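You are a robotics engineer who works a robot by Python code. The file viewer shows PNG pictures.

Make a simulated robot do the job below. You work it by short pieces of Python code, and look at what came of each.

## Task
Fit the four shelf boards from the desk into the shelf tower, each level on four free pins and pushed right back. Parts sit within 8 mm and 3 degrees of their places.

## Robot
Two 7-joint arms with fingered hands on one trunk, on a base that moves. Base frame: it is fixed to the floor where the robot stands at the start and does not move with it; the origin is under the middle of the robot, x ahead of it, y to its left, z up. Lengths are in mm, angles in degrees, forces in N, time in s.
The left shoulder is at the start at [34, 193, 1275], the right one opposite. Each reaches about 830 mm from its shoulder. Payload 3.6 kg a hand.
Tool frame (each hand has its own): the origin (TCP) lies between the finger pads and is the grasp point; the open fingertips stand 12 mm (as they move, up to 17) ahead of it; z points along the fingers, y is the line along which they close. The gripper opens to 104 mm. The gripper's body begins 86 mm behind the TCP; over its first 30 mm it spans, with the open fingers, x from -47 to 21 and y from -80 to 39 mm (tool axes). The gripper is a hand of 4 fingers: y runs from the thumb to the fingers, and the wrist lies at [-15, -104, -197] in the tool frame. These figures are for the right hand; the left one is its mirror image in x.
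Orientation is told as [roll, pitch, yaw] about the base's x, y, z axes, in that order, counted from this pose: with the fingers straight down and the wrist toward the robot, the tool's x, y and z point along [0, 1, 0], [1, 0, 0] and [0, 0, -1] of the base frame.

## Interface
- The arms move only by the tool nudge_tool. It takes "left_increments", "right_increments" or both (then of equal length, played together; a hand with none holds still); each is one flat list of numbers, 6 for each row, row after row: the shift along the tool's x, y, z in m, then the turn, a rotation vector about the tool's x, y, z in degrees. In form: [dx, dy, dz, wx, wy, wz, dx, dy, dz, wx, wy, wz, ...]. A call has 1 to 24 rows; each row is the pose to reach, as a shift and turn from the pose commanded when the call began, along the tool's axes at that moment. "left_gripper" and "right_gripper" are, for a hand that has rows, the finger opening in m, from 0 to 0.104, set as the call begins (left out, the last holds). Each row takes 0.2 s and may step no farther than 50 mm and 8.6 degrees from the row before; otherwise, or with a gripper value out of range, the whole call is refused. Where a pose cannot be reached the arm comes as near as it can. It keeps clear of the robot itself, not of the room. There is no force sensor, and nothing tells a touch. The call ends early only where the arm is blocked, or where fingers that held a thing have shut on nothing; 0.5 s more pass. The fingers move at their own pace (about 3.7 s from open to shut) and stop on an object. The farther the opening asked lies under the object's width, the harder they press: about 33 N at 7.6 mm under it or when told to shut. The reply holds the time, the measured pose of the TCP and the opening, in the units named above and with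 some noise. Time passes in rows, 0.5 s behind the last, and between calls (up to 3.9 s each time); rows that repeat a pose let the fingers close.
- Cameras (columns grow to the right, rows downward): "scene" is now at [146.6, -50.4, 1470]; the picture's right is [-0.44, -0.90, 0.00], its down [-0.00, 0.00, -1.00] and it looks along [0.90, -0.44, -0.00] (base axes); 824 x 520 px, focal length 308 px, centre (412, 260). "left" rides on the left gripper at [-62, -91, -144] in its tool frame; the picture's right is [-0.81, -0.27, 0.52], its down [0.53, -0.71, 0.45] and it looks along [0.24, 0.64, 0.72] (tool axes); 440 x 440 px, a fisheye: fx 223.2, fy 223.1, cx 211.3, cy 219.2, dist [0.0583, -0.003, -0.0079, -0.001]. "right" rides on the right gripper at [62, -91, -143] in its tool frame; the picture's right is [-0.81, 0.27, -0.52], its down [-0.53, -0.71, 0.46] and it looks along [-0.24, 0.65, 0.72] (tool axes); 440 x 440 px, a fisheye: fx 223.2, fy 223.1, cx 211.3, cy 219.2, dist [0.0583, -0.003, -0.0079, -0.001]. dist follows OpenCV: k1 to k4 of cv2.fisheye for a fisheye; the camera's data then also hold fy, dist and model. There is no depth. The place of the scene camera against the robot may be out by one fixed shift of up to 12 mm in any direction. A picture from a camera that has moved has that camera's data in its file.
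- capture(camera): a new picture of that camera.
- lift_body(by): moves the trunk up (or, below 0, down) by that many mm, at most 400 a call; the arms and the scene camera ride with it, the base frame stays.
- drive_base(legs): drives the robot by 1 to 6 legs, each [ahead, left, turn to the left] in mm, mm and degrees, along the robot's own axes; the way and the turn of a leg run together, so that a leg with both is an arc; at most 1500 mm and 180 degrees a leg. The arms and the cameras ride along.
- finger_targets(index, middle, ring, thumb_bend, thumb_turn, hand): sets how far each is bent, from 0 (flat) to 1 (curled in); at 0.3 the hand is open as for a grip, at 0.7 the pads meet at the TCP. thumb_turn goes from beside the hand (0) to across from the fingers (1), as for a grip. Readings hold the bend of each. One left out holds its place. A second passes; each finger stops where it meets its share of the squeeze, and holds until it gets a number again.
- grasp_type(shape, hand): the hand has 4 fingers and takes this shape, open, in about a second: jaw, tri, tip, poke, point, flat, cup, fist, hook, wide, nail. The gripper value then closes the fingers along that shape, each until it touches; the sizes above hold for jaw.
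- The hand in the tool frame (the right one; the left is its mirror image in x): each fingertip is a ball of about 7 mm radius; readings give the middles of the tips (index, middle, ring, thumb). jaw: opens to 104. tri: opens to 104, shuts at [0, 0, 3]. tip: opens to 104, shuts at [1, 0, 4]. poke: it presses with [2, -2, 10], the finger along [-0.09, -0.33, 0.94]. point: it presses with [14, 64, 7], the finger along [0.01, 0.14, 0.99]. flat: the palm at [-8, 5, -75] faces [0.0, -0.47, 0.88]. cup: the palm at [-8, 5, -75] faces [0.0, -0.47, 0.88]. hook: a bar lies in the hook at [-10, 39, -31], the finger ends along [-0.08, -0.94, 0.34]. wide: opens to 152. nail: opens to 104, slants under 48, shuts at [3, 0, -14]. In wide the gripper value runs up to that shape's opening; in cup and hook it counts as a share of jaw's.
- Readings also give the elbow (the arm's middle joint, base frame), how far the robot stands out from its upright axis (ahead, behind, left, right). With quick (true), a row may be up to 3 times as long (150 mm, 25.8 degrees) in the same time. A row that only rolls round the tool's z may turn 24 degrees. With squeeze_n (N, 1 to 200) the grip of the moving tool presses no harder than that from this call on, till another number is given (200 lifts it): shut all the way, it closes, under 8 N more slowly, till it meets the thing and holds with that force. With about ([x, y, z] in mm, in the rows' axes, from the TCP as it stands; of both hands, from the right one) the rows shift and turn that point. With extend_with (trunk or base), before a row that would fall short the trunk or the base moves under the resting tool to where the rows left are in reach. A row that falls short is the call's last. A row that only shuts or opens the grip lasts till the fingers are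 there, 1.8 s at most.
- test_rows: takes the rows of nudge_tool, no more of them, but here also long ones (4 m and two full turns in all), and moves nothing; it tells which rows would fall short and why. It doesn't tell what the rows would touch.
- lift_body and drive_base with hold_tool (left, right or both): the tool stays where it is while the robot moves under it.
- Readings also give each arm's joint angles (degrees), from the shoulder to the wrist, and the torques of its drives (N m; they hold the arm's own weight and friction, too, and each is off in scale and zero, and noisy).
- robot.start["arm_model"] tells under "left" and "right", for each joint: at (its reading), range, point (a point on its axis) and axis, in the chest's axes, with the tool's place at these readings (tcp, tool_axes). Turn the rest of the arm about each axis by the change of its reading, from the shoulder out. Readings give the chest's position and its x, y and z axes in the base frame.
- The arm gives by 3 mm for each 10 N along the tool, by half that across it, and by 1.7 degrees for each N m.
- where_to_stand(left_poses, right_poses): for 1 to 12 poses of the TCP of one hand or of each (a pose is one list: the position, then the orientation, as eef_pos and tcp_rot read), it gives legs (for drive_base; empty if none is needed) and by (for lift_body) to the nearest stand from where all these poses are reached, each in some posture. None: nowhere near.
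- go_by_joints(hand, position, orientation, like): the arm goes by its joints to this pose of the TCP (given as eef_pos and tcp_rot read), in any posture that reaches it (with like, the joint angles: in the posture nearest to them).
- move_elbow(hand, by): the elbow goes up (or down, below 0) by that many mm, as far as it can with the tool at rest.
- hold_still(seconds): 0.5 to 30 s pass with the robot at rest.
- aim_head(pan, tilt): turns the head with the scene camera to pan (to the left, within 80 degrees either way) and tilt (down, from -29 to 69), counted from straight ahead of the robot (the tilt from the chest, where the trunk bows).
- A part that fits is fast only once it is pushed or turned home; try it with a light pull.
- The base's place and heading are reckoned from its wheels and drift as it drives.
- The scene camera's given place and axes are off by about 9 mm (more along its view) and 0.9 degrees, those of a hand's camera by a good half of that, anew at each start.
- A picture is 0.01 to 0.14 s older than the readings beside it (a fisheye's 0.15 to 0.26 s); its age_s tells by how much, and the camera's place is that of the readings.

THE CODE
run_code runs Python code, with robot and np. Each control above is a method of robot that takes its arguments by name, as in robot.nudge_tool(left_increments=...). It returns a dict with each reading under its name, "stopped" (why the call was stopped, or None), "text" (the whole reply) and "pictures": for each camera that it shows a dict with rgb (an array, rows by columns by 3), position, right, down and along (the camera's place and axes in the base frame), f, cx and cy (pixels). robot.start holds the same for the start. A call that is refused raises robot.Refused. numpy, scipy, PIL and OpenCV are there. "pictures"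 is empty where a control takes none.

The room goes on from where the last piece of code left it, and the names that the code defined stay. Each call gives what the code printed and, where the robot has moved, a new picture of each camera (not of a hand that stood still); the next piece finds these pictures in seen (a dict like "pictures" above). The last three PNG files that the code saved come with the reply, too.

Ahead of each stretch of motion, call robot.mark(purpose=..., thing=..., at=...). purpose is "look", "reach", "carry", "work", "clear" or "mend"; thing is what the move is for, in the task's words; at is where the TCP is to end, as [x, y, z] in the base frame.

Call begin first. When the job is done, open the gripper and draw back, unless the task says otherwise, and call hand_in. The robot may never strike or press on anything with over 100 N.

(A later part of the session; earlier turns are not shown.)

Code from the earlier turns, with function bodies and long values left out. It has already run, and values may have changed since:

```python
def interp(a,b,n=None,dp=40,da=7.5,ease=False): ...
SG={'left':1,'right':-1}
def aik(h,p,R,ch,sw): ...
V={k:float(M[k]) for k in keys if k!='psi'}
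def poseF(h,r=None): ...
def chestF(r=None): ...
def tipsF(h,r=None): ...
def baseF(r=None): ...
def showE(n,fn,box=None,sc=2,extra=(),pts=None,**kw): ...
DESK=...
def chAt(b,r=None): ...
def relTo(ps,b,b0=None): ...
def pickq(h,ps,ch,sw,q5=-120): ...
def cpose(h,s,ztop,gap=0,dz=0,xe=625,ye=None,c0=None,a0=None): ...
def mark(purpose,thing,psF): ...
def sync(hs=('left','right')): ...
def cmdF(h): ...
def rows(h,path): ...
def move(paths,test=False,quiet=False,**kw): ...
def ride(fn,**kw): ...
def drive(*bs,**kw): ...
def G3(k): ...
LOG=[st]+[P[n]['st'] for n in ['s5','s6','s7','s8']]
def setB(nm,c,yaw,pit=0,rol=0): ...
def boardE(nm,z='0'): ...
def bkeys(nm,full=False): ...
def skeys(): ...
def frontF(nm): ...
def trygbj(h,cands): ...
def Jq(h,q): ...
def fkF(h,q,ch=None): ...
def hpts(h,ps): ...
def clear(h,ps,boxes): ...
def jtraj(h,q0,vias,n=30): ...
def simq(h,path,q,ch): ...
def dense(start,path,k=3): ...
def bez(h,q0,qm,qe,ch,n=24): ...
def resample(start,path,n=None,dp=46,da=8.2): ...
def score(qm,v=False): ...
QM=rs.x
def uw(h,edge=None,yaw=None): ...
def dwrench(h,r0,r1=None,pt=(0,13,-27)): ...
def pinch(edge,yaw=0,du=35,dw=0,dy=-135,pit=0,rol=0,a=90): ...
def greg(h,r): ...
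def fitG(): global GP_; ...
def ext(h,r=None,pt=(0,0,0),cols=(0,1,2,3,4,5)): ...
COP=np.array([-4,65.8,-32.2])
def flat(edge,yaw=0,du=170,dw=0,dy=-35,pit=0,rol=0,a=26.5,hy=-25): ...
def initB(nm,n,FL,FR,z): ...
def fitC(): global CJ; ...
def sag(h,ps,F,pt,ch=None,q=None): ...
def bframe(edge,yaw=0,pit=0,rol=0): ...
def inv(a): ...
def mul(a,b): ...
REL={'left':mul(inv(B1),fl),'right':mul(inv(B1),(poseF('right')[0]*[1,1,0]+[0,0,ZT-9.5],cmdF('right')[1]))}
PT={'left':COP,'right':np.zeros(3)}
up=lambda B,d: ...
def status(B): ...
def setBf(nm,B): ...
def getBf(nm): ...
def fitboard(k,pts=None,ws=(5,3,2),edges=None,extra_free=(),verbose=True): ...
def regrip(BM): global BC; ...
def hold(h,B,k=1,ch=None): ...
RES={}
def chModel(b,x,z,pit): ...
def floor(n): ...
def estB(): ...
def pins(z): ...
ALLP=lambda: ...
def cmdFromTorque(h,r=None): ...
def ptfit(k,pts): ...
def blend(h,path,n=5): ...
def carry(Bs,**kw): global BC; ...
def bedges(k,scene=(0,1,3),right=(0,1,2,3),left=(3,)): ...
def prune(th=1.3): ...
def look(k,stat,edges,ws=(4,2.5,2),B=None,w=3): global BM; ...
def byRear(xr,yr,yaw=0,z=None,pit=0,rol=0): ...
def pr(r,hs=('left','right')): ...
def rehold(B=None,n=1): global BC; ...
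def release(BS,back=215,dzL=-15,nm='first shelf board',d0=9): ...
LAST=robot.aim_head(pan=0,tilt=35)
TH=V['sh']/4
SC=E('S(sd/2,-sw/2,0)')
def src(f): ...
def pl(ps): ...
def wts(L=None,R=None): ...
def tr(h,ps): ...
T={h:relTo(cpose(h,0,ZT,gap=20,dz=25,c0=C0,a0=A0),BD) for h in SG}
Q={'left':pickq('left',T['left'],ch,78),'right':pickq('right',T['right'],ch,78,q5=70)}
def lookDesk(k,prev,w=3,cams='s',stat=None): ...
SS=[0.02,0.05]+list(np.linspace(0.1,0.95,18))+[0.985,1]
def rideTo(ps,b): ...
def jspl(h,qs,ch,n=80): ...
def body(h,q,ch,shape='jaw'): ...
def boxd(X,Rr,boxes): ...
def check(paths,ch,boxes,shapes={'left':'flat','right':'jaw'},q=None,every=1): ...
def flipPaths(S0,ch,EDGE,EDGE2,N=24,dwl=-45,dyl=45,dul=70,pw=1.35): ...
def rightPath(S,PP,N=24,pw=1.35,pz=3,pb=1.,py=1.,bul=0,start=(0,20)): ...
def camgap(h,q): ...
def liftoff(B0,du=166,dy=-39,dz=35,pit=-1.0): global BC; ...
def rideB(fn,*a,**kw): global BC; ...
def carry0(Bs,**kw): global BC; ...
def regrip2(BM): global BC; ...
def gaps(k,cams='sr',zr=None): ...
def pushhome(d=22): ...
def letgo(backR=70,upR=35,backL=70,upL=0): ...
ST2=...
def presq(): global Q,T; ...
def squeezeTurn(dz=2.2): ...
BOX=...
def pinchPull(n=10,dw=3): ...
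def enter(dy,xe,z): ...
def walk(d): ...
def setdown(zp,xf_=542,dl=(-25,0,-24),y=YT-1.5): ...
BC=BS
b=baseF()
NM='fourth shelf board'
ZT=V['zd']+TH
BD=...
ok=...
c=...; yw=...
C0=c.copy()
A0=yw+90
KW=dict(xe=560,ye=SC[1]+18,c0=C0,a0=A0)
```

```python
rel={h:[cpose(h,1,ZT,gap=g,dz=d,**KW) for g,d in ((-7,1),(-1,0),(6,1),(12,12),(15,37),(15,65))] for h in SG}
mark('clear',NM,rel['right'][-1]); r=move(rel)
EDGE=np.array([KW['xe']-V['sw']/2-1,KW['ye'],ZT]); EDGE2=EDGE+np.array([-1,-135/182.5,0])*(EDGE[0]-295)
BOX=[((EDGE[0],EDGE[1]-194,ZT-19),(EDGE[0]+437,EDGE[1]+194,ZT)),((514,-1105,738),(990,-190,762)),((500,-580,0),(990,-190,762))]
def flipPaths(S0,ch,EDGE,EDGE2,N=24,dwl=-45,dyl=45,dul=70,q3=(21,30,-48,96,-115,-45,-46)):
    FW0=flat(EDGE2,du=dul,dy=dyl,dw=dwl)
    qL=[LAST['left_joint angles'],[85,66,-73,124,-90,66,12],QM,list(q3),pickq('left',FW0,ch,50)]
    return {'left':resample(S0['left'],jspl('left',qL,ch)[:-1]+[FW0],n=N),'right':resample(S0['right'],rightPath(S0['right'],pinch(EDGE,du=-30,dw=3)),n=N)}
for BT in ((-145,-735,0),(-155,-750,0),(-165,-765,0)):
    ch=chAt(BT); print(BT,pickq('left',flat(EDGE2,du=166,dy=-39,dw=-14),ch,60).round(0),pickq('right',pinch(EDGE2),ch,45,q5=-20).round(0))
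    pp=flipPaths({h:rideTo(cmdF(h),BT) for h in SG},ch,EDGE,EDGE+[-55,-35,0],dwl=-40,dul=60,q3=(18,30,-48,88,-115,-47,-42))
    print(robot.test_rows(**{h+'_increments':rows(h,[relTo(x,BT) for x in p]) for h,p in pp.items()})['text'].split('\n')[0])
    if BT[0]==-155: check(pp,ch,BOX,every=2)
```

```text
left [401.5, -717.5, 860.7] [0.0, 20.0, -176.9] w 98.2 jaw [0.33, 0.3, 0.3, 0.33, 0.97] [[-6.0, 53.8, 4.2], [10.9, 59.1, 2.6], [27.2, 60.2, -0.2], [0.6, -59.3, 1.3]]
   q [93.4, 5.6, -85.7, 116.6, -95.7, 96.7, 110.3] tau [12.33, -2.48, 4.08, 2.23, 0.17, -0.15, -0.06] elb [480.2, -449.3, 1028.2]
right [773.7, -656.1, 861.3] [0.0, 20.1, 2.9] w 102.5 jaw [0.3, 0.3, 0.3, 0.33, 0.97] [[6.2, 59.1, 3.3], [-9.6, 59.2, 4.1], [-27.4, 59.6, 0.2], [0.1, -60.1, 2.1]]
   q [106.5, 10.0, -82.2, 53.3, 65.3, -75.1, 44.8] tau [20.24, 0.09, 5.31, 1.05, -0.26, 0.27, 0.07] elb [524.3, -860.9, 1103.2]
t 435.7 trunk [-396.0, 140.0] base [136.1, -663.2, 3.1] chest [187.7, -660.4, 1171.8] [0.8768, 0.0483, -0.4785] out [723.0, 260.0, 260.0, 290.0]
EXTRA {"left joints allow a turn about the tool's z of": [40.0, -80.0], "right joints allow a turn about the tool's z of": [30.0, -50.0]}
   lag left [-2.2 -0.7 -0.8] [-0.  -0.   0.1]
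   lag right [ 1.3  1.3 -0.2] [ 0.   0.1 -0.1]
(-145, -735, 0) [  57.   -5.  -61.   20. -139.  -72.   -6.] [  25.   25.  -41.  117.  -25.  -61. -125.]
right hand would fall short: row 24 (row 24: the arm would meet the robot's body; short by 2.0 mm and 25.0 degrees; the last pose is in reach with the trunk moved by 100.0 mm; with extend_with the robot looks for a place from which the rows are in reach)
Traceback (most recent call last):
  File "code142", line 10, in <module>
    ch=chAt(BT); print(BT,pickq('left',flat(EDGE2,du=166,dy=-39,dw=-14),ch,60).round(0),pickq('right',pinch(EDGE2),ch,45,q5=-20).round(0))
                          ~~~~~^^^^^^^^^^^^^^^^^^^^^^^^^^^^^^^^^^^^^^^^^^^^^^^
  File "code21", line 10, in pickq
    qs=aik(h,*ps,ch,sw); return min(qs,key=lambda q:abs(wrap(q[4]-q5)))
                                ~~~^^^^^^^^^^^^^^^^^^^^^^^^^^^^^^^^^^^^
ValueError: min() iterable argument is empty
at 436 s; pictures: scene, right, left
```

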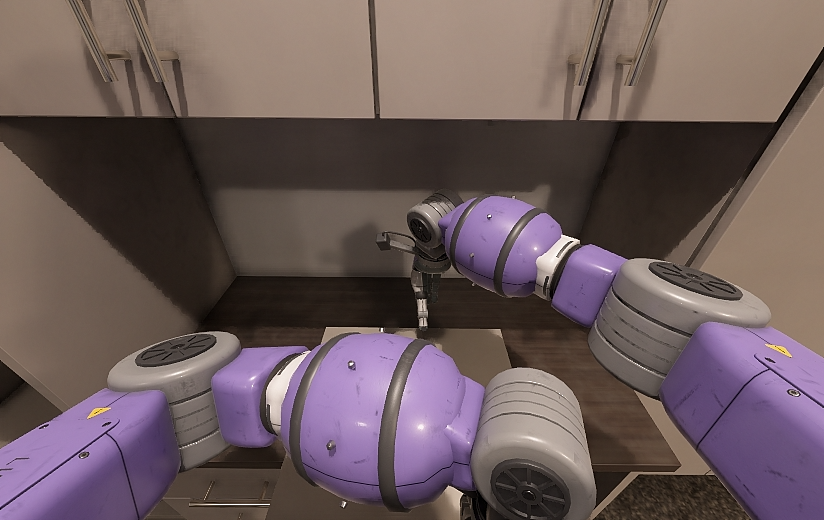

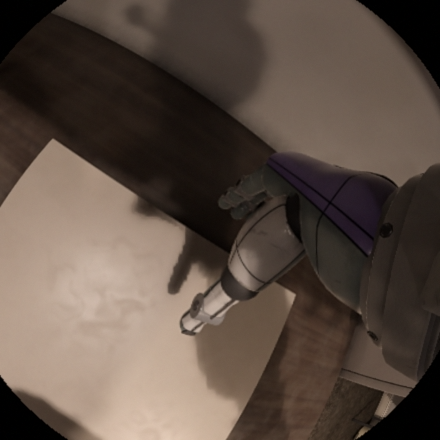

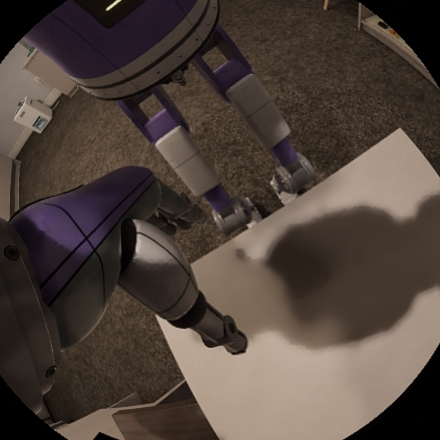

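```python
def flipPaths2(S0,ch,EDGE,dz=45,N=24):
    FW0=flat(EDGE,du=-68,dy=35,dw=dz-48)
    qL=[LAST['left_joint angles'],[85,66,-73,124,-90,66,12],QM,pickq('left',FW0,ch,50)]
    return {'left':resample(S0['left'],jspl('left',qL,ch)[:-1]+[FW0],n=N),'right':resample(S0['right'],rightPath(S0['right'],pinch(EDGE,du=-28,dw=3+dz)),n=N)}
for BT in ((-170,-705,0),(-178,-715,0)):
    ch=chAt(BT); ch2=chModel(BT,65,1128,31.5)
    print(BT,pickq('left',flat(EDGE2,du=166,dy=-39,dw=-14),ch2,60).round(0),pickq('right',pinch(EDGE2),ch2,45,q5=-20).round(0))
    pp=flipPaths2({h:rideTo(cmdF(h),BT) for h in SG},ch,EDGE)
    print(robot.test_rows(**{h+'_increments':rows(h,[relTo(x,BT) for x in p]) for h,p in pp.items()})['text'].split('\n')[0])
qq=check(pp,ch,BOX,every=2)
```

```text
(-170, -705, 0) [  59.    1.  -61.   43. -133.  -60.  -18.] [  30.   30.  -36.  124.  -16.  -66. -129.]
right hand would fall short: row 24 (row 24: the arm would meet the robot's body; short by 1.0 mm and 14.0 degrees; the last pose is in reach with the trunk moved by 50.0 mm; with extend_with the robot looks for a place from which the rows are in reach)
(-178, -715, 0) [  60.    1.  -61.   41. -133.  -60.  -16.] [  32.   29.  -38.  123.  -16.  -67. -129.]
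right hand would fall short: row 24 (row 24: the arm would meet the robot's body; short by 1.0 mm and 15.0 degrees; the last pose is in reach with the trunk moved by 50.0 mm; with extend_with the robot looks for a place from which the rows are in reach)
0 hh 70 | [ 117. -757.  858.] [94, 13, -84, 118, -95, 96, 99] e0 cl 245 | [ 427. -744.  860.] [106, 14, -82, 62, 68, -78, 41] e0 cl 45
2 hh 71 | [ 172. -698.  860.] [95, 29, -80, 120, -94, 93, 76] e0 cl 238 | [ 367. -754.  859.] [105, 20, -83, 75, 72, -82, 33] e0 cl 39
4 hh 78 | [ 211. -635.  867.] [93, 46, -75, 122, -93, 87, 49] e0 cl 191 | [ 314. -775.  860.] [104, 24, -84, 86, 76, -87, 24] e0 cl 34
6 hh 154 | [ 225. -595.  867.] [88, 59, -72, 124, -91, 77, 26] e0 cl 161 | [ 270. -806.  861.] [105, 28, -87, 95, 79, -91, 14] e0 cl 39
8 hh 222 | [ 227. -579.  856.] [80, 68, -70, 124, -90, 61, 6] e0 cl 139 | [ 241. -840.  862.] [106, 31, -90, 103, 79, -95, 5] e0 cl 63
10 hh 244 | [ 226. -575.  834.] [70, 74, -71, 123, -90, 41, -11] e0 cl 125 | [ 226. -874.  864.] [107, 34, -94, 110, 76, -99, -5] e0 cl 83
12 hh 265 | [ 229. -569.  811.] [60, 75, -74, 121, -91, 18, -23] e0 cl 113 | [ 225. -902.  864.] [109, 36, -99, 116, 71, -101, -16] e0 cl 91
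14 hh 281 | [ 239. -562.  796.] [45, 71, -66, 116, -97, 0, -30] e0 cl 99 | [ 235. -920.  863.] [110, 37, -104, 121, 63, -101, -26] e0 cl 87
16 hh 276 | [ 253. -559.  791.] [38, 65, -64, 110, -102, -16, -34] e0 cl 81 | [ 254. -924.  859.] [112, 36, -111, 124, 52, -100, -35] e0 cl 74
18 hh 253 | [ 263. -564.  795.] [36, 57, -65, 102, -109, -32, -34] e0 cl 63 | [ 275. -913.  853.] [112, 35, -118, 126, 40, -97, -42] e0 cl 55
20 hh 207 | [ 262. -579.  804.] [35, 47, -65, 93, -117, -47, -32] e0 cl 45 | [ 295. -886.  843.] [112, 33, -125, 126, 26, -92, -48] e0 cl 36
22 hh 132 | [ 247. -611.  813.] [35, 35, -67, 83, -124, -62, -29] e0 cl 27 | [ 309. -846.  828.] [111, 29, -131, 124, 11, -87, -51] e0 cl 24
23 hh 81 | [ 231. -636.  817.] [35, 29, -68, 77, -128, -70, -28] e0 cl 29 | [ 313. -821.  819.] [110, 27, -134, 122, 4, -84, -52] e0 cl 16
at 436 s; pictures: scene
```

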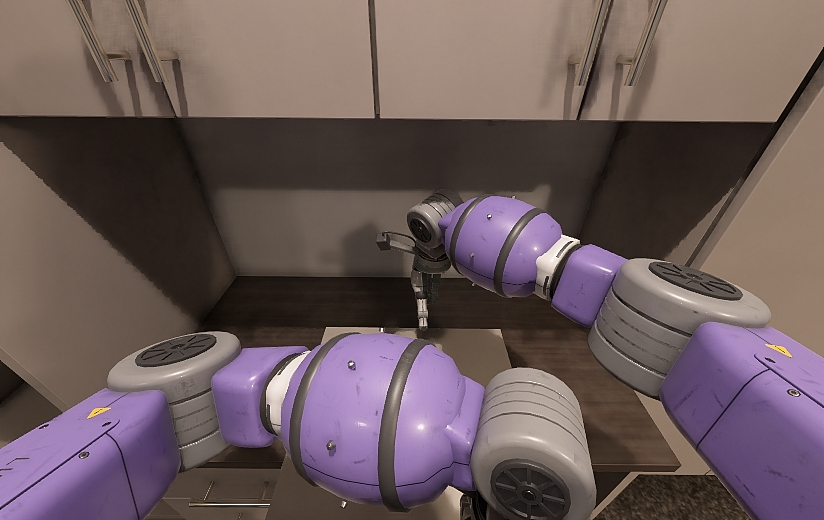

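```python
BT=(-170,-708,0); mark('reach',NM,pinch(EDGE))
drive(BT); r=robot.grasp_type(shape='flat',hand='left'); pr(r,['left']); sync(); print(baseF())
ch=chestF(); pp=flipPaths2({h:cmdF(h) for h in SG},ch,EDGE); raw=rightPath(cmdF('right'),pinch(EDGE,du=-30,dw=43))
for n in (100,98,96,94,92):
    pp['right']=resample(cmdF('right'),raw[:n],n=24)
    t_=robot.test_rows(**{h+'_increments':rows(h,p) for h,p in pp.items()})['text'].split('\n')[0]; print(n,t_)
    if t_.startswith('every'): break
print([(sw,int(q[5]),camgap('right',q)) for sw in (125,105,85,65,45) for q in [pickq('right',raw[n-1],ch,sw,q5=0)]])
qq=check(pp,ch,BOX,every=2)
G3(81); setB('b81',EDGE+[V['sw']/2,0,0],0); showE('r81','a.png',sc=2,extra=boardE('b81')+DESK[:1])
```

```text
legs [[-279.9, -29.1, -0.12]]
left [120.7, -760.8, 860.7] [0.1, 20.0, -177.5] w 98.2 jaw [0.33, 0.3, 0.3, 0.33, 0.97] [[-6.0, 53.8, 4.2], [10.9, 59.1, 2.6], [27.2, 60.2, -0.2], [0.6, -59.3, 1.3]]
   q [93.4, 5.7, -85.6, 116.6, -95.7, 96.7, 110.2] tau [12.57, -2.38, 4.17, 2.53, 0.18, -0.13, 0.01] elb [201.4, -494.6, 1031.7]
right [492.1, -706.3, 861.1] [0.2, 20.1, 2.2] w 102.5 jaw [0.3, 0.3, 0.3, 0.33, 0.97] [[6.2, 59.1, 3.3], [-9.6, 59.2, 4.1], [-27.4, 59.6, 0.2], [0.1, -60.1, 2.1]]
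   q [106.5, 9.9, -82.2, 53.1, 65.3, -75.1, 44.6] tau [20.65, -0.33, 5.33, 0.99, -0.24, 0.31, 0.07] elb [240.4, -908.3, 1100.2]
t 438.0 trunk [-396.0, 140.0] base [-149.4, -701.3, 2.5] chest [-94.2, -701.5, 1172.4] [0.8775, 0.0384, -0.478] out [723.0, 260.0, 260.0, 289.0]
left [120.6, -760.7, 860.5] [0.1, 19.8, -177.6] w 0.0 flat [0.02, 0.03, 0.02, 0.34, 0.13] [[-11.1, 92.5, -20.2], [10.9, 103.4, -16.5], [32.1, 95.6, -21.0], [-47.5, 52.7, -45.1]]
   q [93.4, 5.7, -85.6, 116.6, -95.7, 96.7, 110.2] tau [13.13, -2.84, 4.24, 2.19, 0.3, -0.23, -0.05] elb [201.4, -494.6, 1031.7]
t 438.9 trunk [-396.0, 140.0] base [-149.7, -701.4, 2.5] chest [-94.1, -701.5, 1172.4] [0.8773, 0.0384, -0.4784] out [724.0, 260.0, 260.0, 289.0]
[-177.49  -701.858   -0.479]
100 right hand would fall short: row 24 (row 24: the arm would meet the robot's body; short by 1.0 mm and 15.0 degrees; another posture of the arm reaches the last pose; with extend_with the robot looks for a place from which the rows are in reach)
98 every row is in reach
[(125, -85, (65, 69)), (105, -85, (70, 65)), (85, -83, (64, 70)), (65, -79, (50, 81)), (45, -73, (28, 91))]
0 hh 70 | [ 121. -750.  859.] [94, 13, -84, 118, -95, 96, 99] e0 cl 243 | [ 435. -740.  860.] [106, 14, -82, 61, 68, -77, 41] e0 cl 45
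2 hh 75 | [ 177. -691.  861.] [95, 29, -80, 120, -94, 93, 76] e0 cl 234 | [ 375. -750.  858.] [105, 20, -83, 74, 72, -82, 32] e0 cl 38
4 hh 81 | [ 216. -628.  867.] [93, 45, -75, 122, -93, 87, 49] e0 cl 187 | [ 321. -771.  859.] [104, 25, -84, 86, 76, -86, 24] e0 cl 34
6 hh 156 | [ 230. -588.  868.] [88, 59, -72, 124, -91, 77, 26] e0 cl 156 | [ 277. -800.  860.] [105, 29, -86, 95, 78, -91, 15] e0 cl 36
8 hh 226 | [ 233. -572.  857.] [80, 68, -70, 124, -90, 61, 6] e0 cl 133 | [ 245. -834.  861.] [106, 32, -90, 103, 78, -95, 5] e0 cl 58
10 hh 245 | [ 232. -567.  835.] [70, 74, -71, 123, -90, 41, -11] e0 cl 119 | [ 228. -868.  862.] [107, 35, -94, 110, 76, -98, -5] e0 cl 79
12 hh 267 | [ 236. -562.  812.] [60, 75, -74, 121, -92, 18, -23] e0 cl 106 | [ 225. -897.  863.] [108, 37, -98, 116, 71, -100, -15] e0 cl 89
14 hh 284 | [ 245. -556.  796.] [44, 71, -66, 116, -98, 0, -30] e0 cl 93 | [ 233. -917.  862.] [110, 38, -104, 121, 63, -101, -25] e0 cl 88
16 hh 280 | [ 258. -554.  791.] [37, 65, -63, 110, -103, -16, -34] e0 cl 76 | [ 250. -924.  858.] [111, 38, -110, 125, 53, -100, -34] e0 cl 77
18 hh 258 | [ 267. -560.  795.] [35, 56, -64, 102, -110, -32, -34] e0 cl 60 | [ 270. -916.  852.] [112, 37, -117, 127, 41, -97, -41] e0 cl 59
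20 hh 214 | [ 265. -577.  803.] [34, 46, -65, 93, -117, -47, -33] e0 cl 44 | [ 289. -893.  842.] [112, 35, -124, 127, 27, -93, -47] e0 cl 41
22 hh 140 | [ 248. -611.  812.] [34, 34, -66, 83, -125, -62, -30] e0 cl 27 | [ 304. -856.  828.] [111, 31, -131, 126, 12, -88, -50] e0 cl 28
23 hh 89 | [ 231. -636.  817.] [34, 28, -68, 77, -129, -70, -29] e0 cl 29 | [ 309. -833.  819.] [110, 29, -134, 124, 5, -85, -51] e0 cl 22
at 439 s; pictures: scene, right, left, a.png
```

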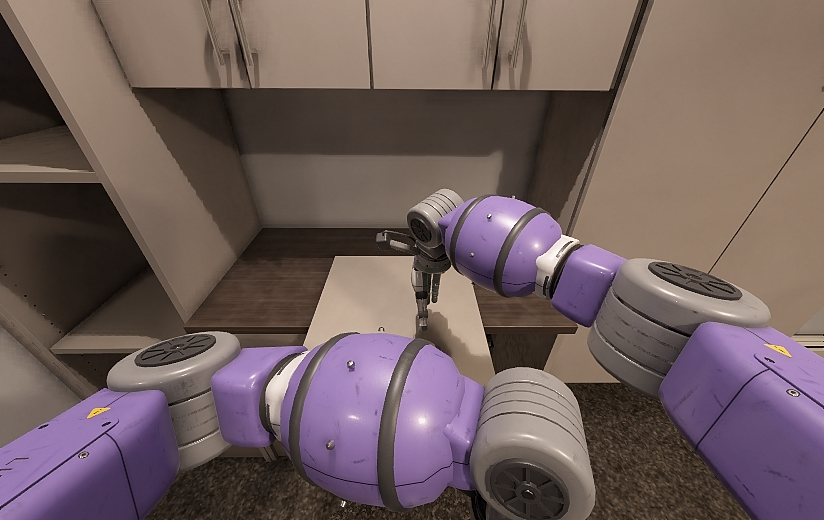

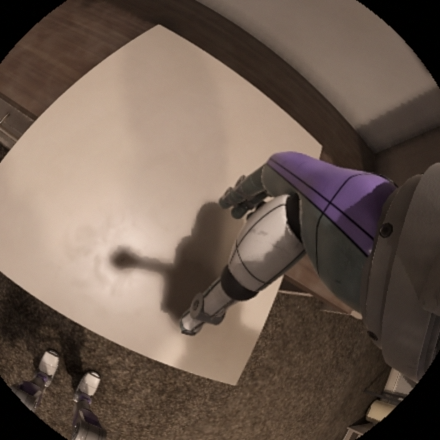

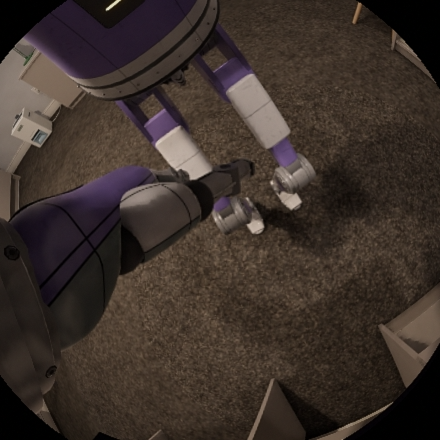

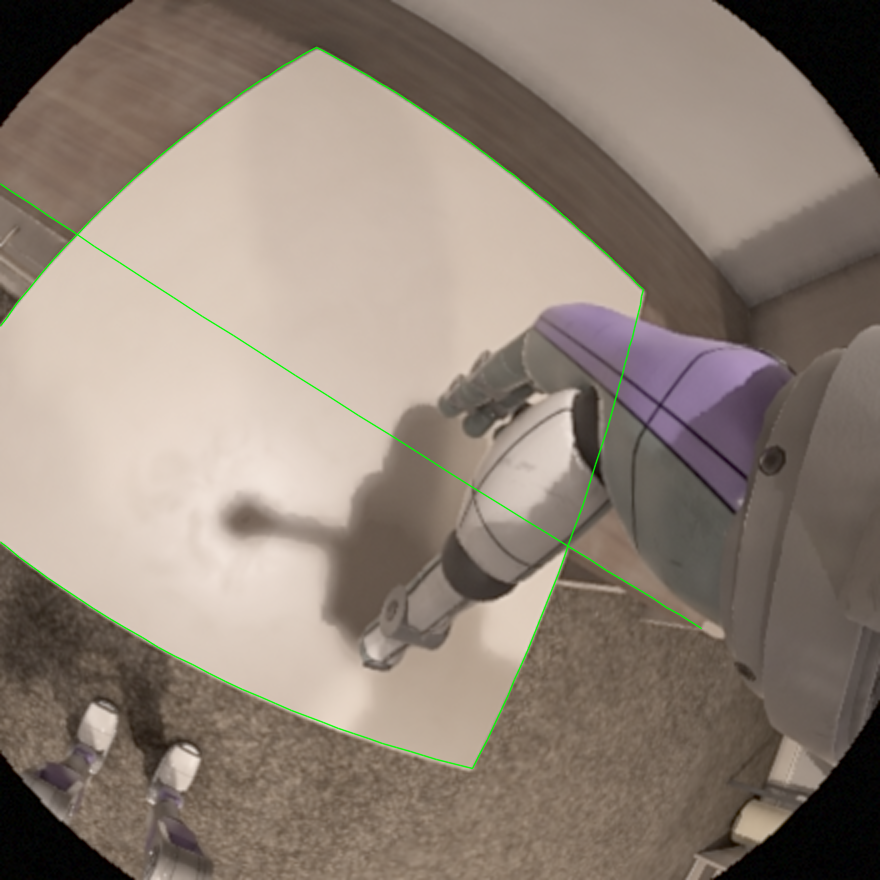

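```python
pp['right']=resample(cmdF('right'),raw[:95],n=24)
r=move(pp,right_gripper=0.06); LOG.append(r)
if not r['stopped']:
    by=888-r['right_elbow'][2]; print('elbow by',by)
    r=robot.move_elbow(hand='right',by=float(by)); pr(r,['right']); sync(); LOG.append(r)
    mx=max(tipsF(h)[:,0].max() for h in SG); print('tips x',mx)
    if mx<EDGE[0]-17:
        r=ride(robot.lift_body,by=-50.); sync()
c,yw=lookDesk(82,(EDGE+[V['sw']/2,0,0],0),w=3,cams='s')
showE('s82','a.png',sc=2,extra=DESK+boardE('b82')); print([(h,tipsF(h).round(0).tolist()) for h in SG])
```

```text
left [255.5, -614.8, 816.2] [-179.8, 26.3, -21.9] w 0.0 flat [0.01, 0.0, 0.01, 0.7, 0.0] [[-12.1, 93.3, -21.3], [10.6, 105.2, -19.1], [33.2, 97.4, -23.6], [-40.2, 57.3, -46.8]]
   q [27.7, 24.4, -55.5, 76.7, -139.9, -64.4, -23.2] tau [4.87, 2.47, 1.23, 5.96, -0.42, -1.05, -0.08] elb [-76.2, -401.2, 870.9]
right [341.6, -822.8, 825.0] [0.4, 86.4, 174.4] w 60.1 jaw [0.47, 0.47, 0.47, 0.46, 1.0] [[6.4, 36.6, 4.0], [-10.7, 37.9, 4.3], [-26.6, 38.3, 0.2], [0.0, -37.4, 2.5]]
   q [106.8, 32.9, -127.1, 124.8, 9.1, -88.0, -54.9] tau [13.51, 0.97, 4.68, 1.64, -0.56, -0.44, -0.06] elb [203.7, -1030.8, 1088.1]
t 444.9 trunk [-396.0, 140.0] base [-149.7, -701.4, 2.5] chest [-94.1, -701.6, 1172.7] [0.8775, 0.0384, -0.4781] out [500.0, 260.0, 378.0, 416.0]
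EXTRA {"left joints allow a turn about the tool's z of": [80.0, -90.0], "right joints allow a turn about the tool's z of": [250.0, -70.0]}
   lag left [ 0.3 -0.2 -0.5] [ 0.1 -0.3  0. ]
   lag right [ 1.2  1.4 -0.5] [-0.   0.1  0. ]
elbow by -200.0999999999999
right [341.9, -822.3, 825.3] [0.4, 86.4, 174.4] w 60.1 jaw [0.47, 0.47, 0.47, 0.46, 1.0] [[6.4, 36.6, 4.0], [-10.7, 37.9, 4.3], [-26.6, 38.3, 0.2], [0.0, -37.4, 2.5]]
   q [39.5, 31.4, -50.3, 124.7, -15.9, -84.0, -115.3] tau [7.79, 1.59, 3.41, 4.56, -0.74, 0.38, -0.03] elb [13.0, -1035.9, 894.9]
t 447.0 trunk [-396.0, 140.0] base [-149.7, -701.4, 2.5] chest [-94.3, -701.4, 1172.9] [0.8777, 0.0384, -0.4777] out [500.0, 260.0, 379.0, 410.0]
tips x 311.94893259646204
left [256.6, -615.7, 766.7] [-180.0, 26.5, -21.9] w 0.0 flat [0.01, 0.0, 0.01, 0.7, 0.0] [[-11.4, 94.3, -20.9], [10.6, 105.2, -19.1], [33.2, 97.4, -23.6], [-40.2, 57.3, -46.8]]
   q [32.4, 26.3, -60.3, 77.9, -135.6, -66.6, -26.3] tau [5.26, 1.64, 1.13, 5.22, -0.47, -1.06, -0.1] elb [-64.6, -392.7, 822.3]
right [342.5, -824.1, 775.8] [0.8, 86.5, 174.7] w 60.1 jaw [0.47, 0.47, 0.47, 0.46, 1.0] [[6.4, 36.6, 4.0], [-10.7, 37.9, 4.3], [-26.6, 38.3, 0.2], [0.0, -37.4, 2.5]]
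   q [44.7, 34.0, -54.1, 126.1, -15.8, -85.3, -111.5] tau [7.36, 1.61, 3.53, 4.48, -0.72, 0.32, 0.01] elb [25.3, -1042.4, 851.8]
t 448.2 trunk [-346.0, 190.0] base [-149.7, -701.4, 2.5] chest [-86.3, -701.3, 1123.8] [0.8483, 0.0372, -0.5282] out [500.0, 274.0, 386.0, 421.0]
a25=3.01±0.1 tx25=-10.88±1.6 ty25=8.65±1.9
rms {'s82': 0.14}
[(9, 0.01), (16, 0.01), (16, -0.04), (16, -0.06), (16, 0.13), (16, -0.09), (16, 0.02)]
b82x=558.59±0.6 b82y=-685.77±0.6 b82yaw=-0.34±0.2
rms {'s82': 0.13}
[(24, -0.02), (24, -0.11), (24, 0.09), (24, 0.06)] base [-175.881 -701.786   -0.508] front [ 341.  -684.5  780.5]
[('left', [[307.0, -659.0, 706.0], [308.0, -683.0, 703.0], [290.0, -700.0, 702.0], [279.0, -614.0, 699.0]]), ('right', [[310.0, -857.0, 739.0], [313.0, -840.0, 738.0], [311.0, -824.0, 738.0], [314.0, -851.0, 813.0]])]
at 448 s; pictures: scene, right, left, a.png
```

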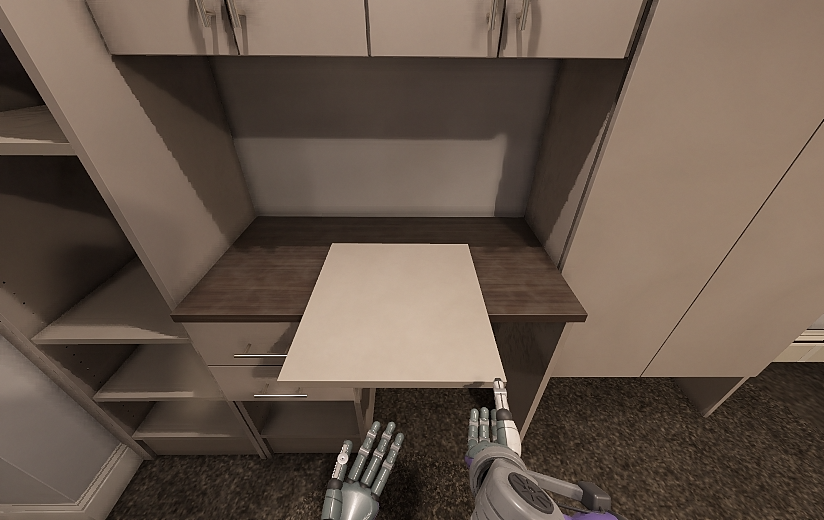

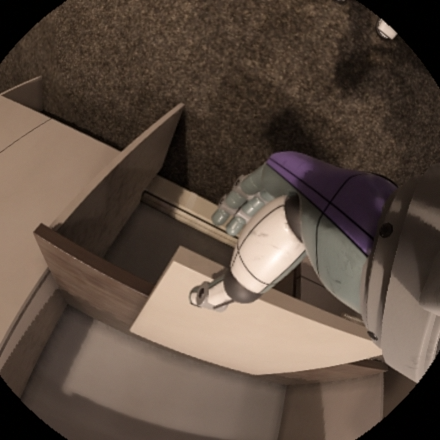

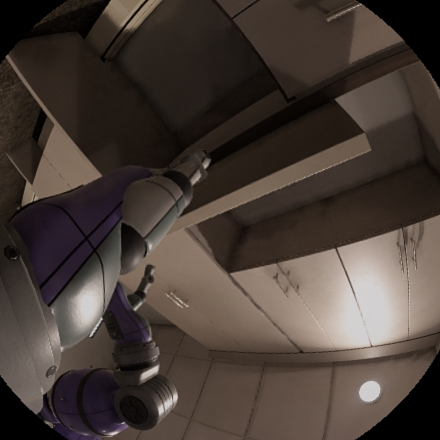

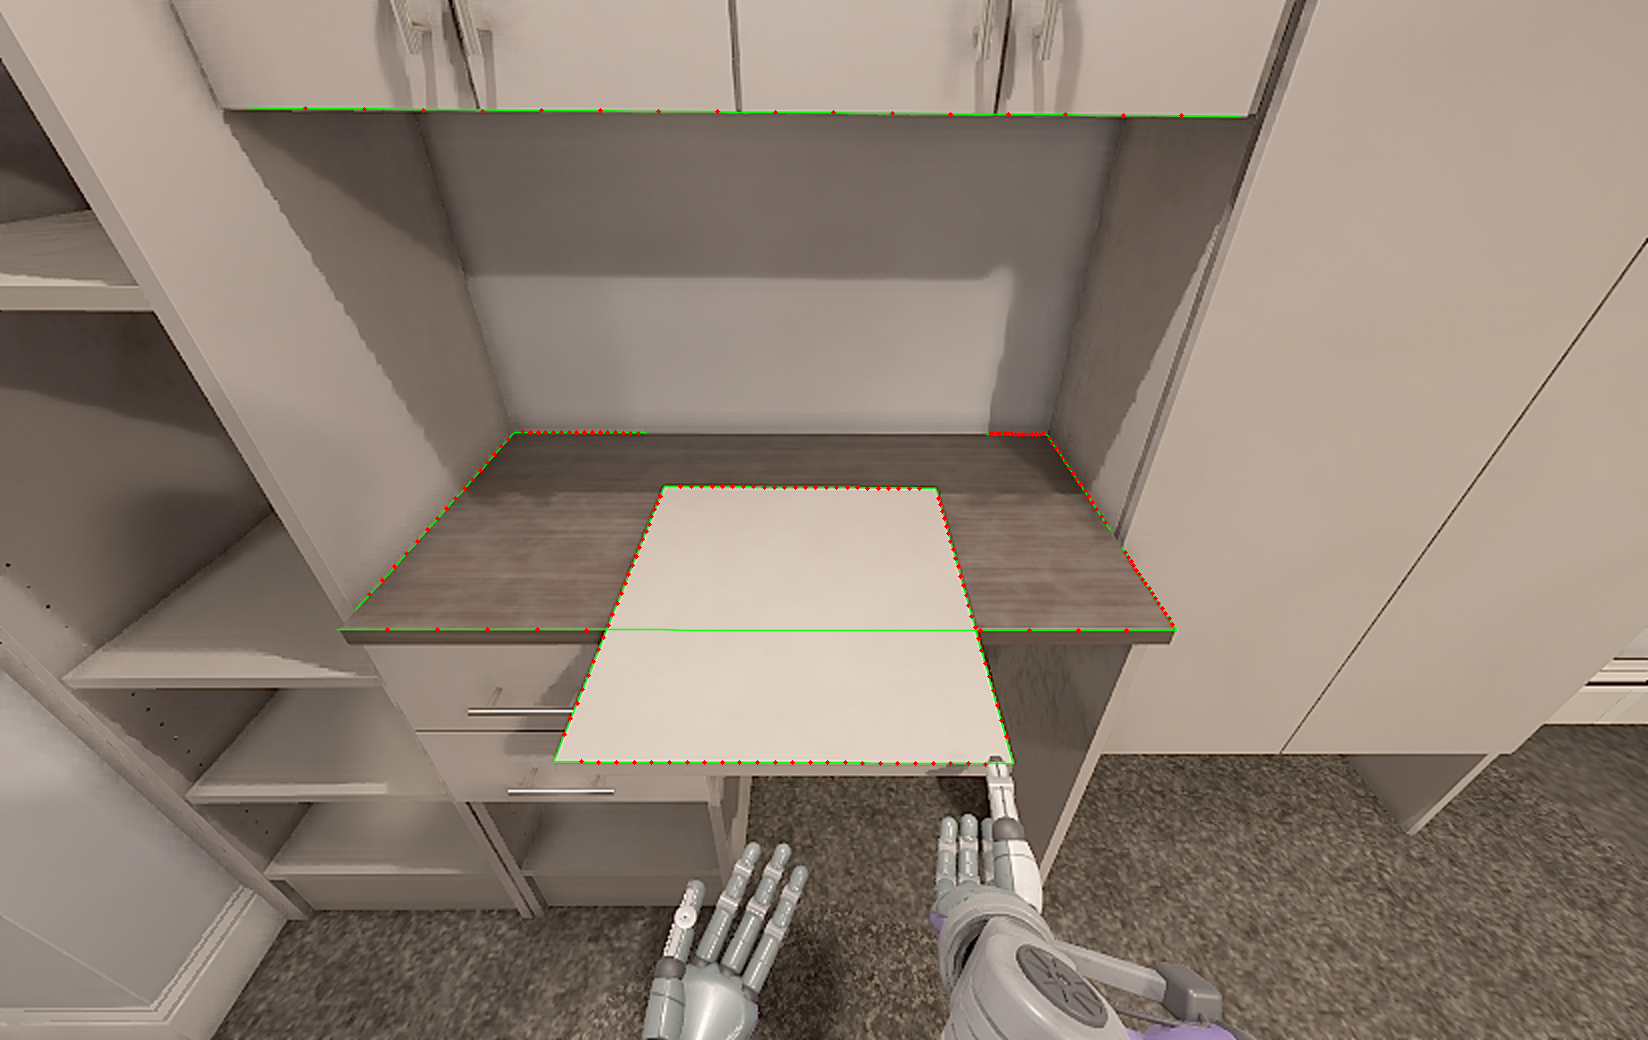

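```python
EDGE=frontF('b82'); EDGE2=EDGE+np.array([-1,-135/182.5,0])*(EDGE[0]-294)
mid=pinch(EDGE,du=-2,dw=1,dy=-140)
pR=interp(cmdF('right'),mid,n=4)+[pinch(EDGE,du=d,dy=y) for d,y in ((14,-136),(27,-135),(33,-135),(35,-135))]
pL=interp(cmdF('left'),flat(EDGE2,du=118,dy=28,dw=-20),n=8,ease=True)
pp={'left':pL,'right':pR}; check(pp,chestF(),BOX,every=2)
r=move(pp)
r=robot.nudge_tool(right_increments=[0.]*6,right_gripper=0.0); pr(r,['right'])
tp=tipsF('right'); gap=tp[3,2]-tp[:3,2].mean(); print('tip gap',gap)
if 24<gap<36:
    mark('carry',NM,pinch(EDGE2))
    FW=flat(EDGE2+[1,2,0],du=164,dy=-39,dw=-13)
    pp={'right':interp(pinch(EDGE),pinch(EDGE2,dw=1.5),n=8,ease=True),'left':interp(cmdF('left'),FW,n=8,ease=True)}
    check(pp,chestF(),BOX[1:],every=3)
    t_=robot.test_rows(**{h+'_increments':rows(h,p) for h,p in pp.items()})['text'].split('\n')[0]; print(t_)
    if t_.startswith('every'):
        r=move(pp); LOG.append(r); print(ext('left',pt=COP),ext('right'))
        c,yw=lookDesk(83,(EDGE2+[V['sw']/2+2,2,0],0),w=4,cams='s')
        B0=getBf('b83')
        for h in SG: print(h,((tipsF(h)-B0[0])@B0[1]).round(1).tolist(), ((poseF(h)[0]+poseF(h)[1]@PT[h]-B0[0])@B0[1]).round(1))
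```

```text
0 hh 94 | [ 240. -639.  768.] [33, 26, -60, 77, -135, -66, -26] e0 cl 55 | [ 317. -844.  775.] [46, 34, -55, 125, -15, -82, -112] e0 cl 44
2 hh 75 | [ 277. -650.  777.] [38, 23, -59, 75, -134, -63, -25] e0 cl 40 | [ 332. -831.  773.] [47, 35, -56, 122, -15, -77, -114] e0 cl 40
4 hh 57 | [ 327. -664.  789.] [44, 20, -59, 70, -133, -59, -23] e0 cl 28 | [ 355. -820.  771.] [50, 33, -56, 118, -13, -73, -115] e0 cl 41
6 hh 58 | [ 364. -674.  798.] [49, 16, -58, 65, -133, -57, -21] e0 cl 19 | [ 374. -819.  771.] [52, 32, -55, 114, -11, -71, -116] e0 cl 37
7 hh 60 | [ 370. -676.  800.] [50, 16, -58, 64, -133, -57, -20] e0 cl 17 | [ 376. -819.  771.] [53, 32, -55, 114, -11, -71, -116] e0 cl 36
left [393.5, -648.5, 800.5] [-180.0, 26.5, -21.9] w 0.0 flat [0.01, 0.0, 0.01, 0.7, 0.0] [[-11.4, 94.3, -20.9], [10.6, 105.2, -19.1], [33.2, 97.4, -23.6], [-40.2, 57.3, -46.8]]
   q [49.4, 16.1, -58.7, 64.6, -132.4, -57.0, -21.2] tau [10.68, -0.05, 1.87, 5.88, -0.34, -1.02, -0.13] elb [28.5, -441.8, 823.7]
right [408.0, -789.6, 771.6] [-122.1, 89.7, 61.0] w 60.1 jaw [0.47, 0.47, 0.47, 0.46, 1.0] [[6.4, 36.6, 4.0], [-10.7, 37.9, 4.3], [-26.6, 38.3, 0.2], [0.0, -37.4, 2.5]]
   q [52.4, 32.0, -55.4, 114.3, -11.3, -70.7, -116.0] tau [9.77, 1.91, 4.37, 4.87, -0.66, 0.33, -0.04] elb [59.2, -1033.2, 859.0]
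t 450.2 trunk [-346.0, 190.0] base [-149.7, -701.4, 2.5] chest [-86.4, -701.4, 1123.8] [0.8484, 0.0372, -0.5281] out [627.0, 275.0, 334.0, 411.0]
EXTRA {"left joints allow a turn about the tool's z of": [60.0, -70.0], "right joints allow a turn about the tool's z of": [360.0, -110.0]}
   lag left [-0.6 -1.4  0.8] [ 0.  -0.   0.1]
   lag right [0.4 0.3 0.6] [ 0.3 -0.2  0.1]
right [407.6, -790.7, 769.8] [121.4, 90.0, -55.3] w 11.5 jaw [0.67, 0.66, 0.66, 0.63, 1.0] [[5.7, 11.5, 4.0], [-11.6, 11.6, 3.7], [-26.7, 12.7, 0.9], [0.6, -15.9, 1.9]]
   q [52.4, 32.0, -55.5, 114.3, -11.4, -70.9, -116.1] tau [11.07, 0.78, 5.22, 5.83, -1.04, 0.8, 0.08] elb [59.2, -1033.2, 859.0]
t 452.8 trunk [-346.0, 190.0] base [-149.7, -701.4, 2.5] chest [-86.2, -701.3, 1123.8] [0.8483, 0.0372, -0.5283] out [627.0, 274.0, 335.0, 411.0]
EXTRA {"right joints allow a turn about the tool's z of": [360.0, -110.0]}
tip gap 27.833333333333258
0 hh 62 | [ 372. -679.  800.] [50, 15, -59, 63, -132, -57, -21] e0 cl 60 | [ 374. -821.  771.] [52, 32, -55, 115, -11, -71, -116] e0 cl 130
3 hh 49 | [ 393. -709.  803.] [54, 9, -59, 56, -133, -57, -20] e0 cl 38 | [ 353. -837.  772.] [49, 36, -55, 119, -12, -71, -115] e0 cl 151
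6 hh 63 | [ 415. -738.  806.] [59, 3, -60, 46, -133, -58, -18] e0 cl 17 | [ 331. -853.  772.] [46, 40, -54, 124, -13, -71, -113] e0 cl 173
7 hh 66 | [ 417. -741.  807.] [59, 2, -60, 45, -133, -59, -18] e0 cl 15 | [ 329. -854.  772.] [46, 41, -54, 124, -13, -71, -113] e0 cl 175
every row is in reach
right [364.0, -825.2, 770.3] [-23.1, 90.0, 160.2] w 11.0 jaw [0.66, 0.66, 0.66, 0.63, 1.0] [[5.7, 11.5, 4.0], [-11.2, 13.0, 3.9], [-26.7, 12.7, 0.9], [0.6, -15.9, 1.9]]
   q [45.7, 40.7, -54.6, 123.7, -13.3, -70.6, -112.9] tau [9.48, 4.23, 5.87, 6.52, -1.67, 0.04, 0.21] elb [27.0, -1072.7, 870.9]
left [443.5, -710.0, 808.6] [-180.0, 26.5, -21.9] w 0.0 flat [0.0, 0.0, 0.01, 0.7, 0.0] [[-11.2, 95.0, -22.3], [10.6, 105.2, -19.1], [33.2, 97.4, -23.6], [-40.2, 57.3, -46.8]]
   q [58.4, 3.0, -60.1, 46.7, -132.9, -58.0, -19.0] tau [13.59, -3.95, 1.29, 5.43, -0.36, -1.16, -0.08] elb [78.7, -510.8, 841.6]
t 454.6 trunk [-346.0, 190.0] base [-149.7, -701.4, 2.5] chest [-84.4, -700.9, 1123.7] [0.848, 0.0371, -0.5287] out [675.0, 274.0, 263.0, 452.0]
EXTRA {"left joints allow a turn about the tool's z of": [30.0, -50.0], "right joints allow a turn about the tool's z of": [270.0, -100.0]}
   lag right [ 1.6  1.9 -2.2] [0.  0.  0.3]
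   lag left [-0.9 -0.4  1.9] [ 0.  -0.   0.1]
[ 3.02 -2.01 -2.77 -0.47 -0.94  0.21] [-4.27 -3.01  6.45  0.23 -0.11 -0.01]
a25=3.02±0.1 tx25=-10.80±1.6 ty25=8.51±1.9
rms {'s83': 0.1}
[(9, 0.05), (16, -0.11), (16, -0.02), (16, 0.01), (16, 0.03), (16, -0.06), (16, 0.04)]
b83x=512.88±0.6 b83y=-717.84±0.5 b83yaw=0.03±0.2
rms {'s83': 0.11}
[(23, -0.03), (24, -0.12), (24, 0.11), (24, 0.02)] base [-176.089 -701.608   -0.518] front [ 295.3 -718.   780.5]
left [[193.3, -45.0, -34.2], [193.7, -69.3, -35.9], [176.0, -86.0, -36.5], [165.0, 0.1, -39.3]] [162.6 -38.7 -30.1]
right [[39.0, -140.0, -21.7], [38.8, -123.1, -23.2], [35.8, -107.6, -22.9], [36.9, -134.9, 5.7]] [  35.  -134.3  -10.2]
at 455 s; pictures: scene, right, left
```

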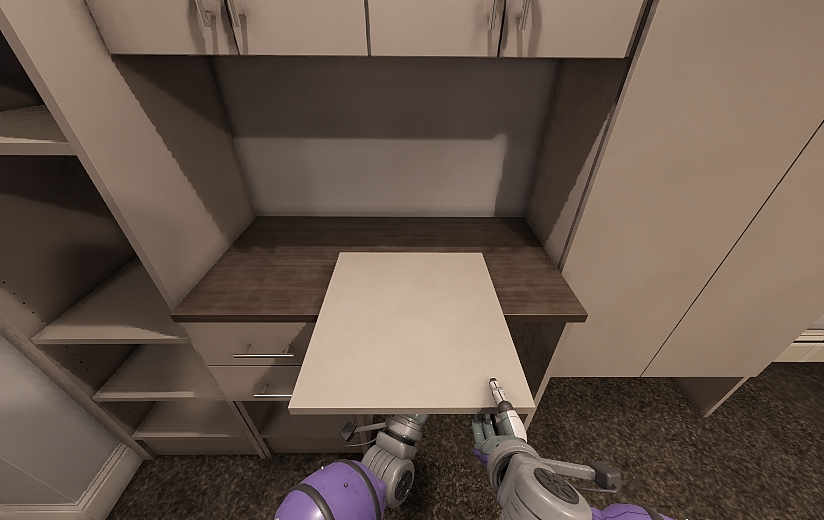

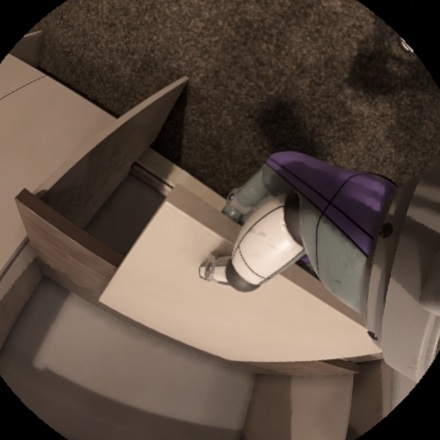

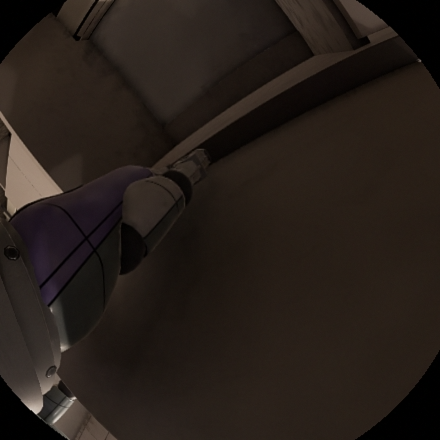

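```python
r=liftoff(B0,du=166,dy=-38,dz=60,pit=-0.4) if False else None
def liftoff(B0,du=166,dy=-39,dz=35,pit=-1.0):
    global BC
    REL['left']=flat([0,0,0],du=du,dy=dy,dw=2); m=mul(inv(B0),poseF('right')); REL['right']=(m[0]+[0,0,-3],m[1])
    for h in SG: RES[h]=(np.zeros(3),np.eye(3))
    yw=np.degrees(np.arctan2(B0[1][1,0],B0[1][0,0]))
    seq=[(0,0,0),(.3,0,0),(.6,1,.3),(.9,3,.6),(1,8,1)]+[(1,8+(dz-8)*s,1) for s in (.15,.38,.62,.82,.95,1)]
    Bs=[(k,bframe(B0[0]+[0,0,z],yw,pit*p)) for k,z,p in seq]; BC=Bs[-1][1]
    pp={h:[hold(h,B,k) for k,B in Bs] for h in SG}
    pp['right']=[up(p,[0,0,3*(1-k)]) for p,(k,B) in zip(pp['right'],Bs)]; pp['left'][0]=up(pp['left'][0],[0,0,-5])
    r=move(pp); status(BC); LOG.append(r); return r
RL_=flat([0,0,0],du=166,dy=-38,dw=2); RR_=pinch([0,0,0],dw=-3)
for up_,(cx,cz,cp) in ((50,(55,1173,28.6)),(70,(48,1193,26.6)),(90,(41,1213,24.4))):
    ch=chModel((0,0,0),cx,cz,cp)
    for dy in (30,70):
        qR=[pickq('right',mul(bframe([e,y,928]),RR_),ch,52,q5=-15) for e,y in ((471,-16),(490,dy))]
        print(up_,dy,[(q.round(0).tolist(),camgap('right',q)) for q in qR])
        print('     ',[(e,[(lambda qs: int(qs[0][3]) if qs else None)(aik('left',*mul(bframe([e-d,dy,z]),RL_),ch,55)) for z,d in ((900,0),(876,25))]) for e in (520,540,560,580)])
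```

```text
50 30 [([44.0, 37.0, -41.0, 136.0, -3.0, -85.0, -127.0], (38, 87)), ([51.0, 29.0, -48.0, 129.0, -6.0, -89.0, -126.0], (44, 84))]
      [(520, [60, 61]), (540, [53, 54]), (560, [44, 46]), (580, [32, 36])]
50 70 [([44.0, 37.0, -41.0, 136.0, -3.0, -85.0, -127.0], (38, 87)), ([54.0, 23.0, -53.0, 126.0, -9.0, -92.0, -124.0], (49, 82))]
      [(520, [64, 64]), (540, [57, 58]), (560, [49, 51]), (580, [38, 41])]
70 30 [([40.0, 36.0, -41.0, 132.0, -4.0, -81.0, -127.0], (34, 89)), ([47.0, 29.0, -48.0, 126.0, -7.0, -84.0, -125.0], (40, 86))]
      [(520, [51, 52]), (540, [42, 44]), (560, [29, 32]), (580, [None, None])]
70 70 [([40.0, 36.0, -41.0, 132.0, -4.0, -81.0, -127.0], (34, 89)), ([50.0, 22.0, -53.0, 123.0, -11.0, -88.0, -124.0], (45, 84))]
      [(520, [55, 56]), (540, [47, 48]), (560, [36, 38]), (580, [None, 22])]
90 30 [([37.0, 36.0, -42.0, 128.0, -6.0, -77.0, -126.0], (30, 90)), ([44.0, 28.0, -48.0, 122.0, -9.0, -80.0, -125.0], (36, 88))]
      [(520, [39, 40]), (540, [25, 27]), (560, [None, None]), (580, [None, None])]
90 70 [([37.0, 36.0, -42.0, 128.0, -6.0, -77.0, -126.0], (30, 90)), ([46.0, 22.0, -52.0, 119.0, -12.0, -83.0, -124.0], (41, 86))]
      [(520, [44, 45]), (540, [33, 34]), (560, [None, None]), (580, [None, None])]
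at 455 s; pictures: none, as the robot has not moved
```

```python
r=liftoff(B0,du=166,dy=-38,dz=90,pit=-0.6)
BM=look(84,{'s':DESK},bedges(84,scene=(0,1,2,3),left=()),ws=(7,4,2.5,2),B=bframe(BC[0]+[0,0,5],0,1.2,1))
showE('s84','a.png',sc=2,extra=DESK+boardE('b84'))
```

```text
left [445.7, -708.6, 918.0] [-179.6, 26.4, -21.2] w 0.0 flat [0.0, 0.0, 0.0, 0.7, 0.0] [[-13.2, 95.5, -23.8], [10.1, 106.8, -19.7], [32.3, 97.6, -25.7], [-42.2, 55.8, -46.0]]
   q [53.3, 10.4, -50.2, 80.2, -123.5, -36.4, -38.8] tau [31.66, -10.42, 6.52, 22.85, -2.98, -7.26, -0.78] elb [54.6, -468.6, 829.0]
right [364.0, -824.9, 856.9] [-164.6, 89.4, 18.8] w 8.7 jaw [0.68, 0.68, 0.69, 0.62, 1.0] [[8.6, 10.4, 3.4], [-11.5, 10.2, 4.2], [-26.4, 9.6, -0.1], [1.3, -17.8, 3.2]]
   q [52.2, 41.5, -50.8, 135.9, -4.0, -84.0, -118.4] tau [4.26, 4.09, 2.15, 1.16, 0.66, -0.81, 0.16] elb [50.7, -1080.8, 887.1]
t 457.3 trunk [-346.0, 190.0] base [-149.7, -701.4, 2.5] chest [-82.0, -701.4, 1123.9] [0.8474, 0.0371, -0.5296] out [678.0, 273.0, 302.0, 458.0]
EXTRA {"left joints allow a turn about the tool's z of": [70.0, -90.0], "right joints allow a turn about the tool's z of": [270.0, -80.0]}
   lag left [ -0.3  -0.7 -12.6] [1.  2.9 0.1]
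   lag right [ 1.6 -0.1  3.5] [ 0.2 -0.8  0. ]
left off [-0.7  0.6  5. ] [0.3 0.4 0.6] F [-6.99 -3.1  37.5  -0.3   1.83  2.41] tips [[196.5, -40.9, -18.2], [197.7, -67.0, -19.8], [178.6, -82.7, -21.0], [167.1, 4.3, -20.0]]
right off [-0.1  0.3 -0.8] [0.2 0.  0.1] F [-0.9  -1.37 -8.68 -0.03 -0.06 -0.12] tips [[38.3, -142.6, -24.4], [39.0, -122.5, -24.1], [34.6, -107.6, -23.5], [38.1, -135.4, 3.8]]
a25=3.00±0.1 tx25=-10.56±1.5 ty25=8.79±1.8
rms {'s84': 0.12}
[(23, 0.12), (24, 0.05), (24, 0.03), (24, -0.3), (15, -0.05), (24, -0.09), (24, 0.03), (24, 0.31)]
b84 front [ 292.7 -718.7  873.9] ypr ['0.58±0.11', '-1.34±0.10', '2.09±0.13'] corners {'FL': [290.6, -527.0, 880.9], 'FR': [294.8, -910.4, 866.9], 'RL': [725.6, -522.6, 891.0], 'RR': [729.8, -906.0, 877.0]}
at 457 s; pictures: scene, right, left, a.png
```

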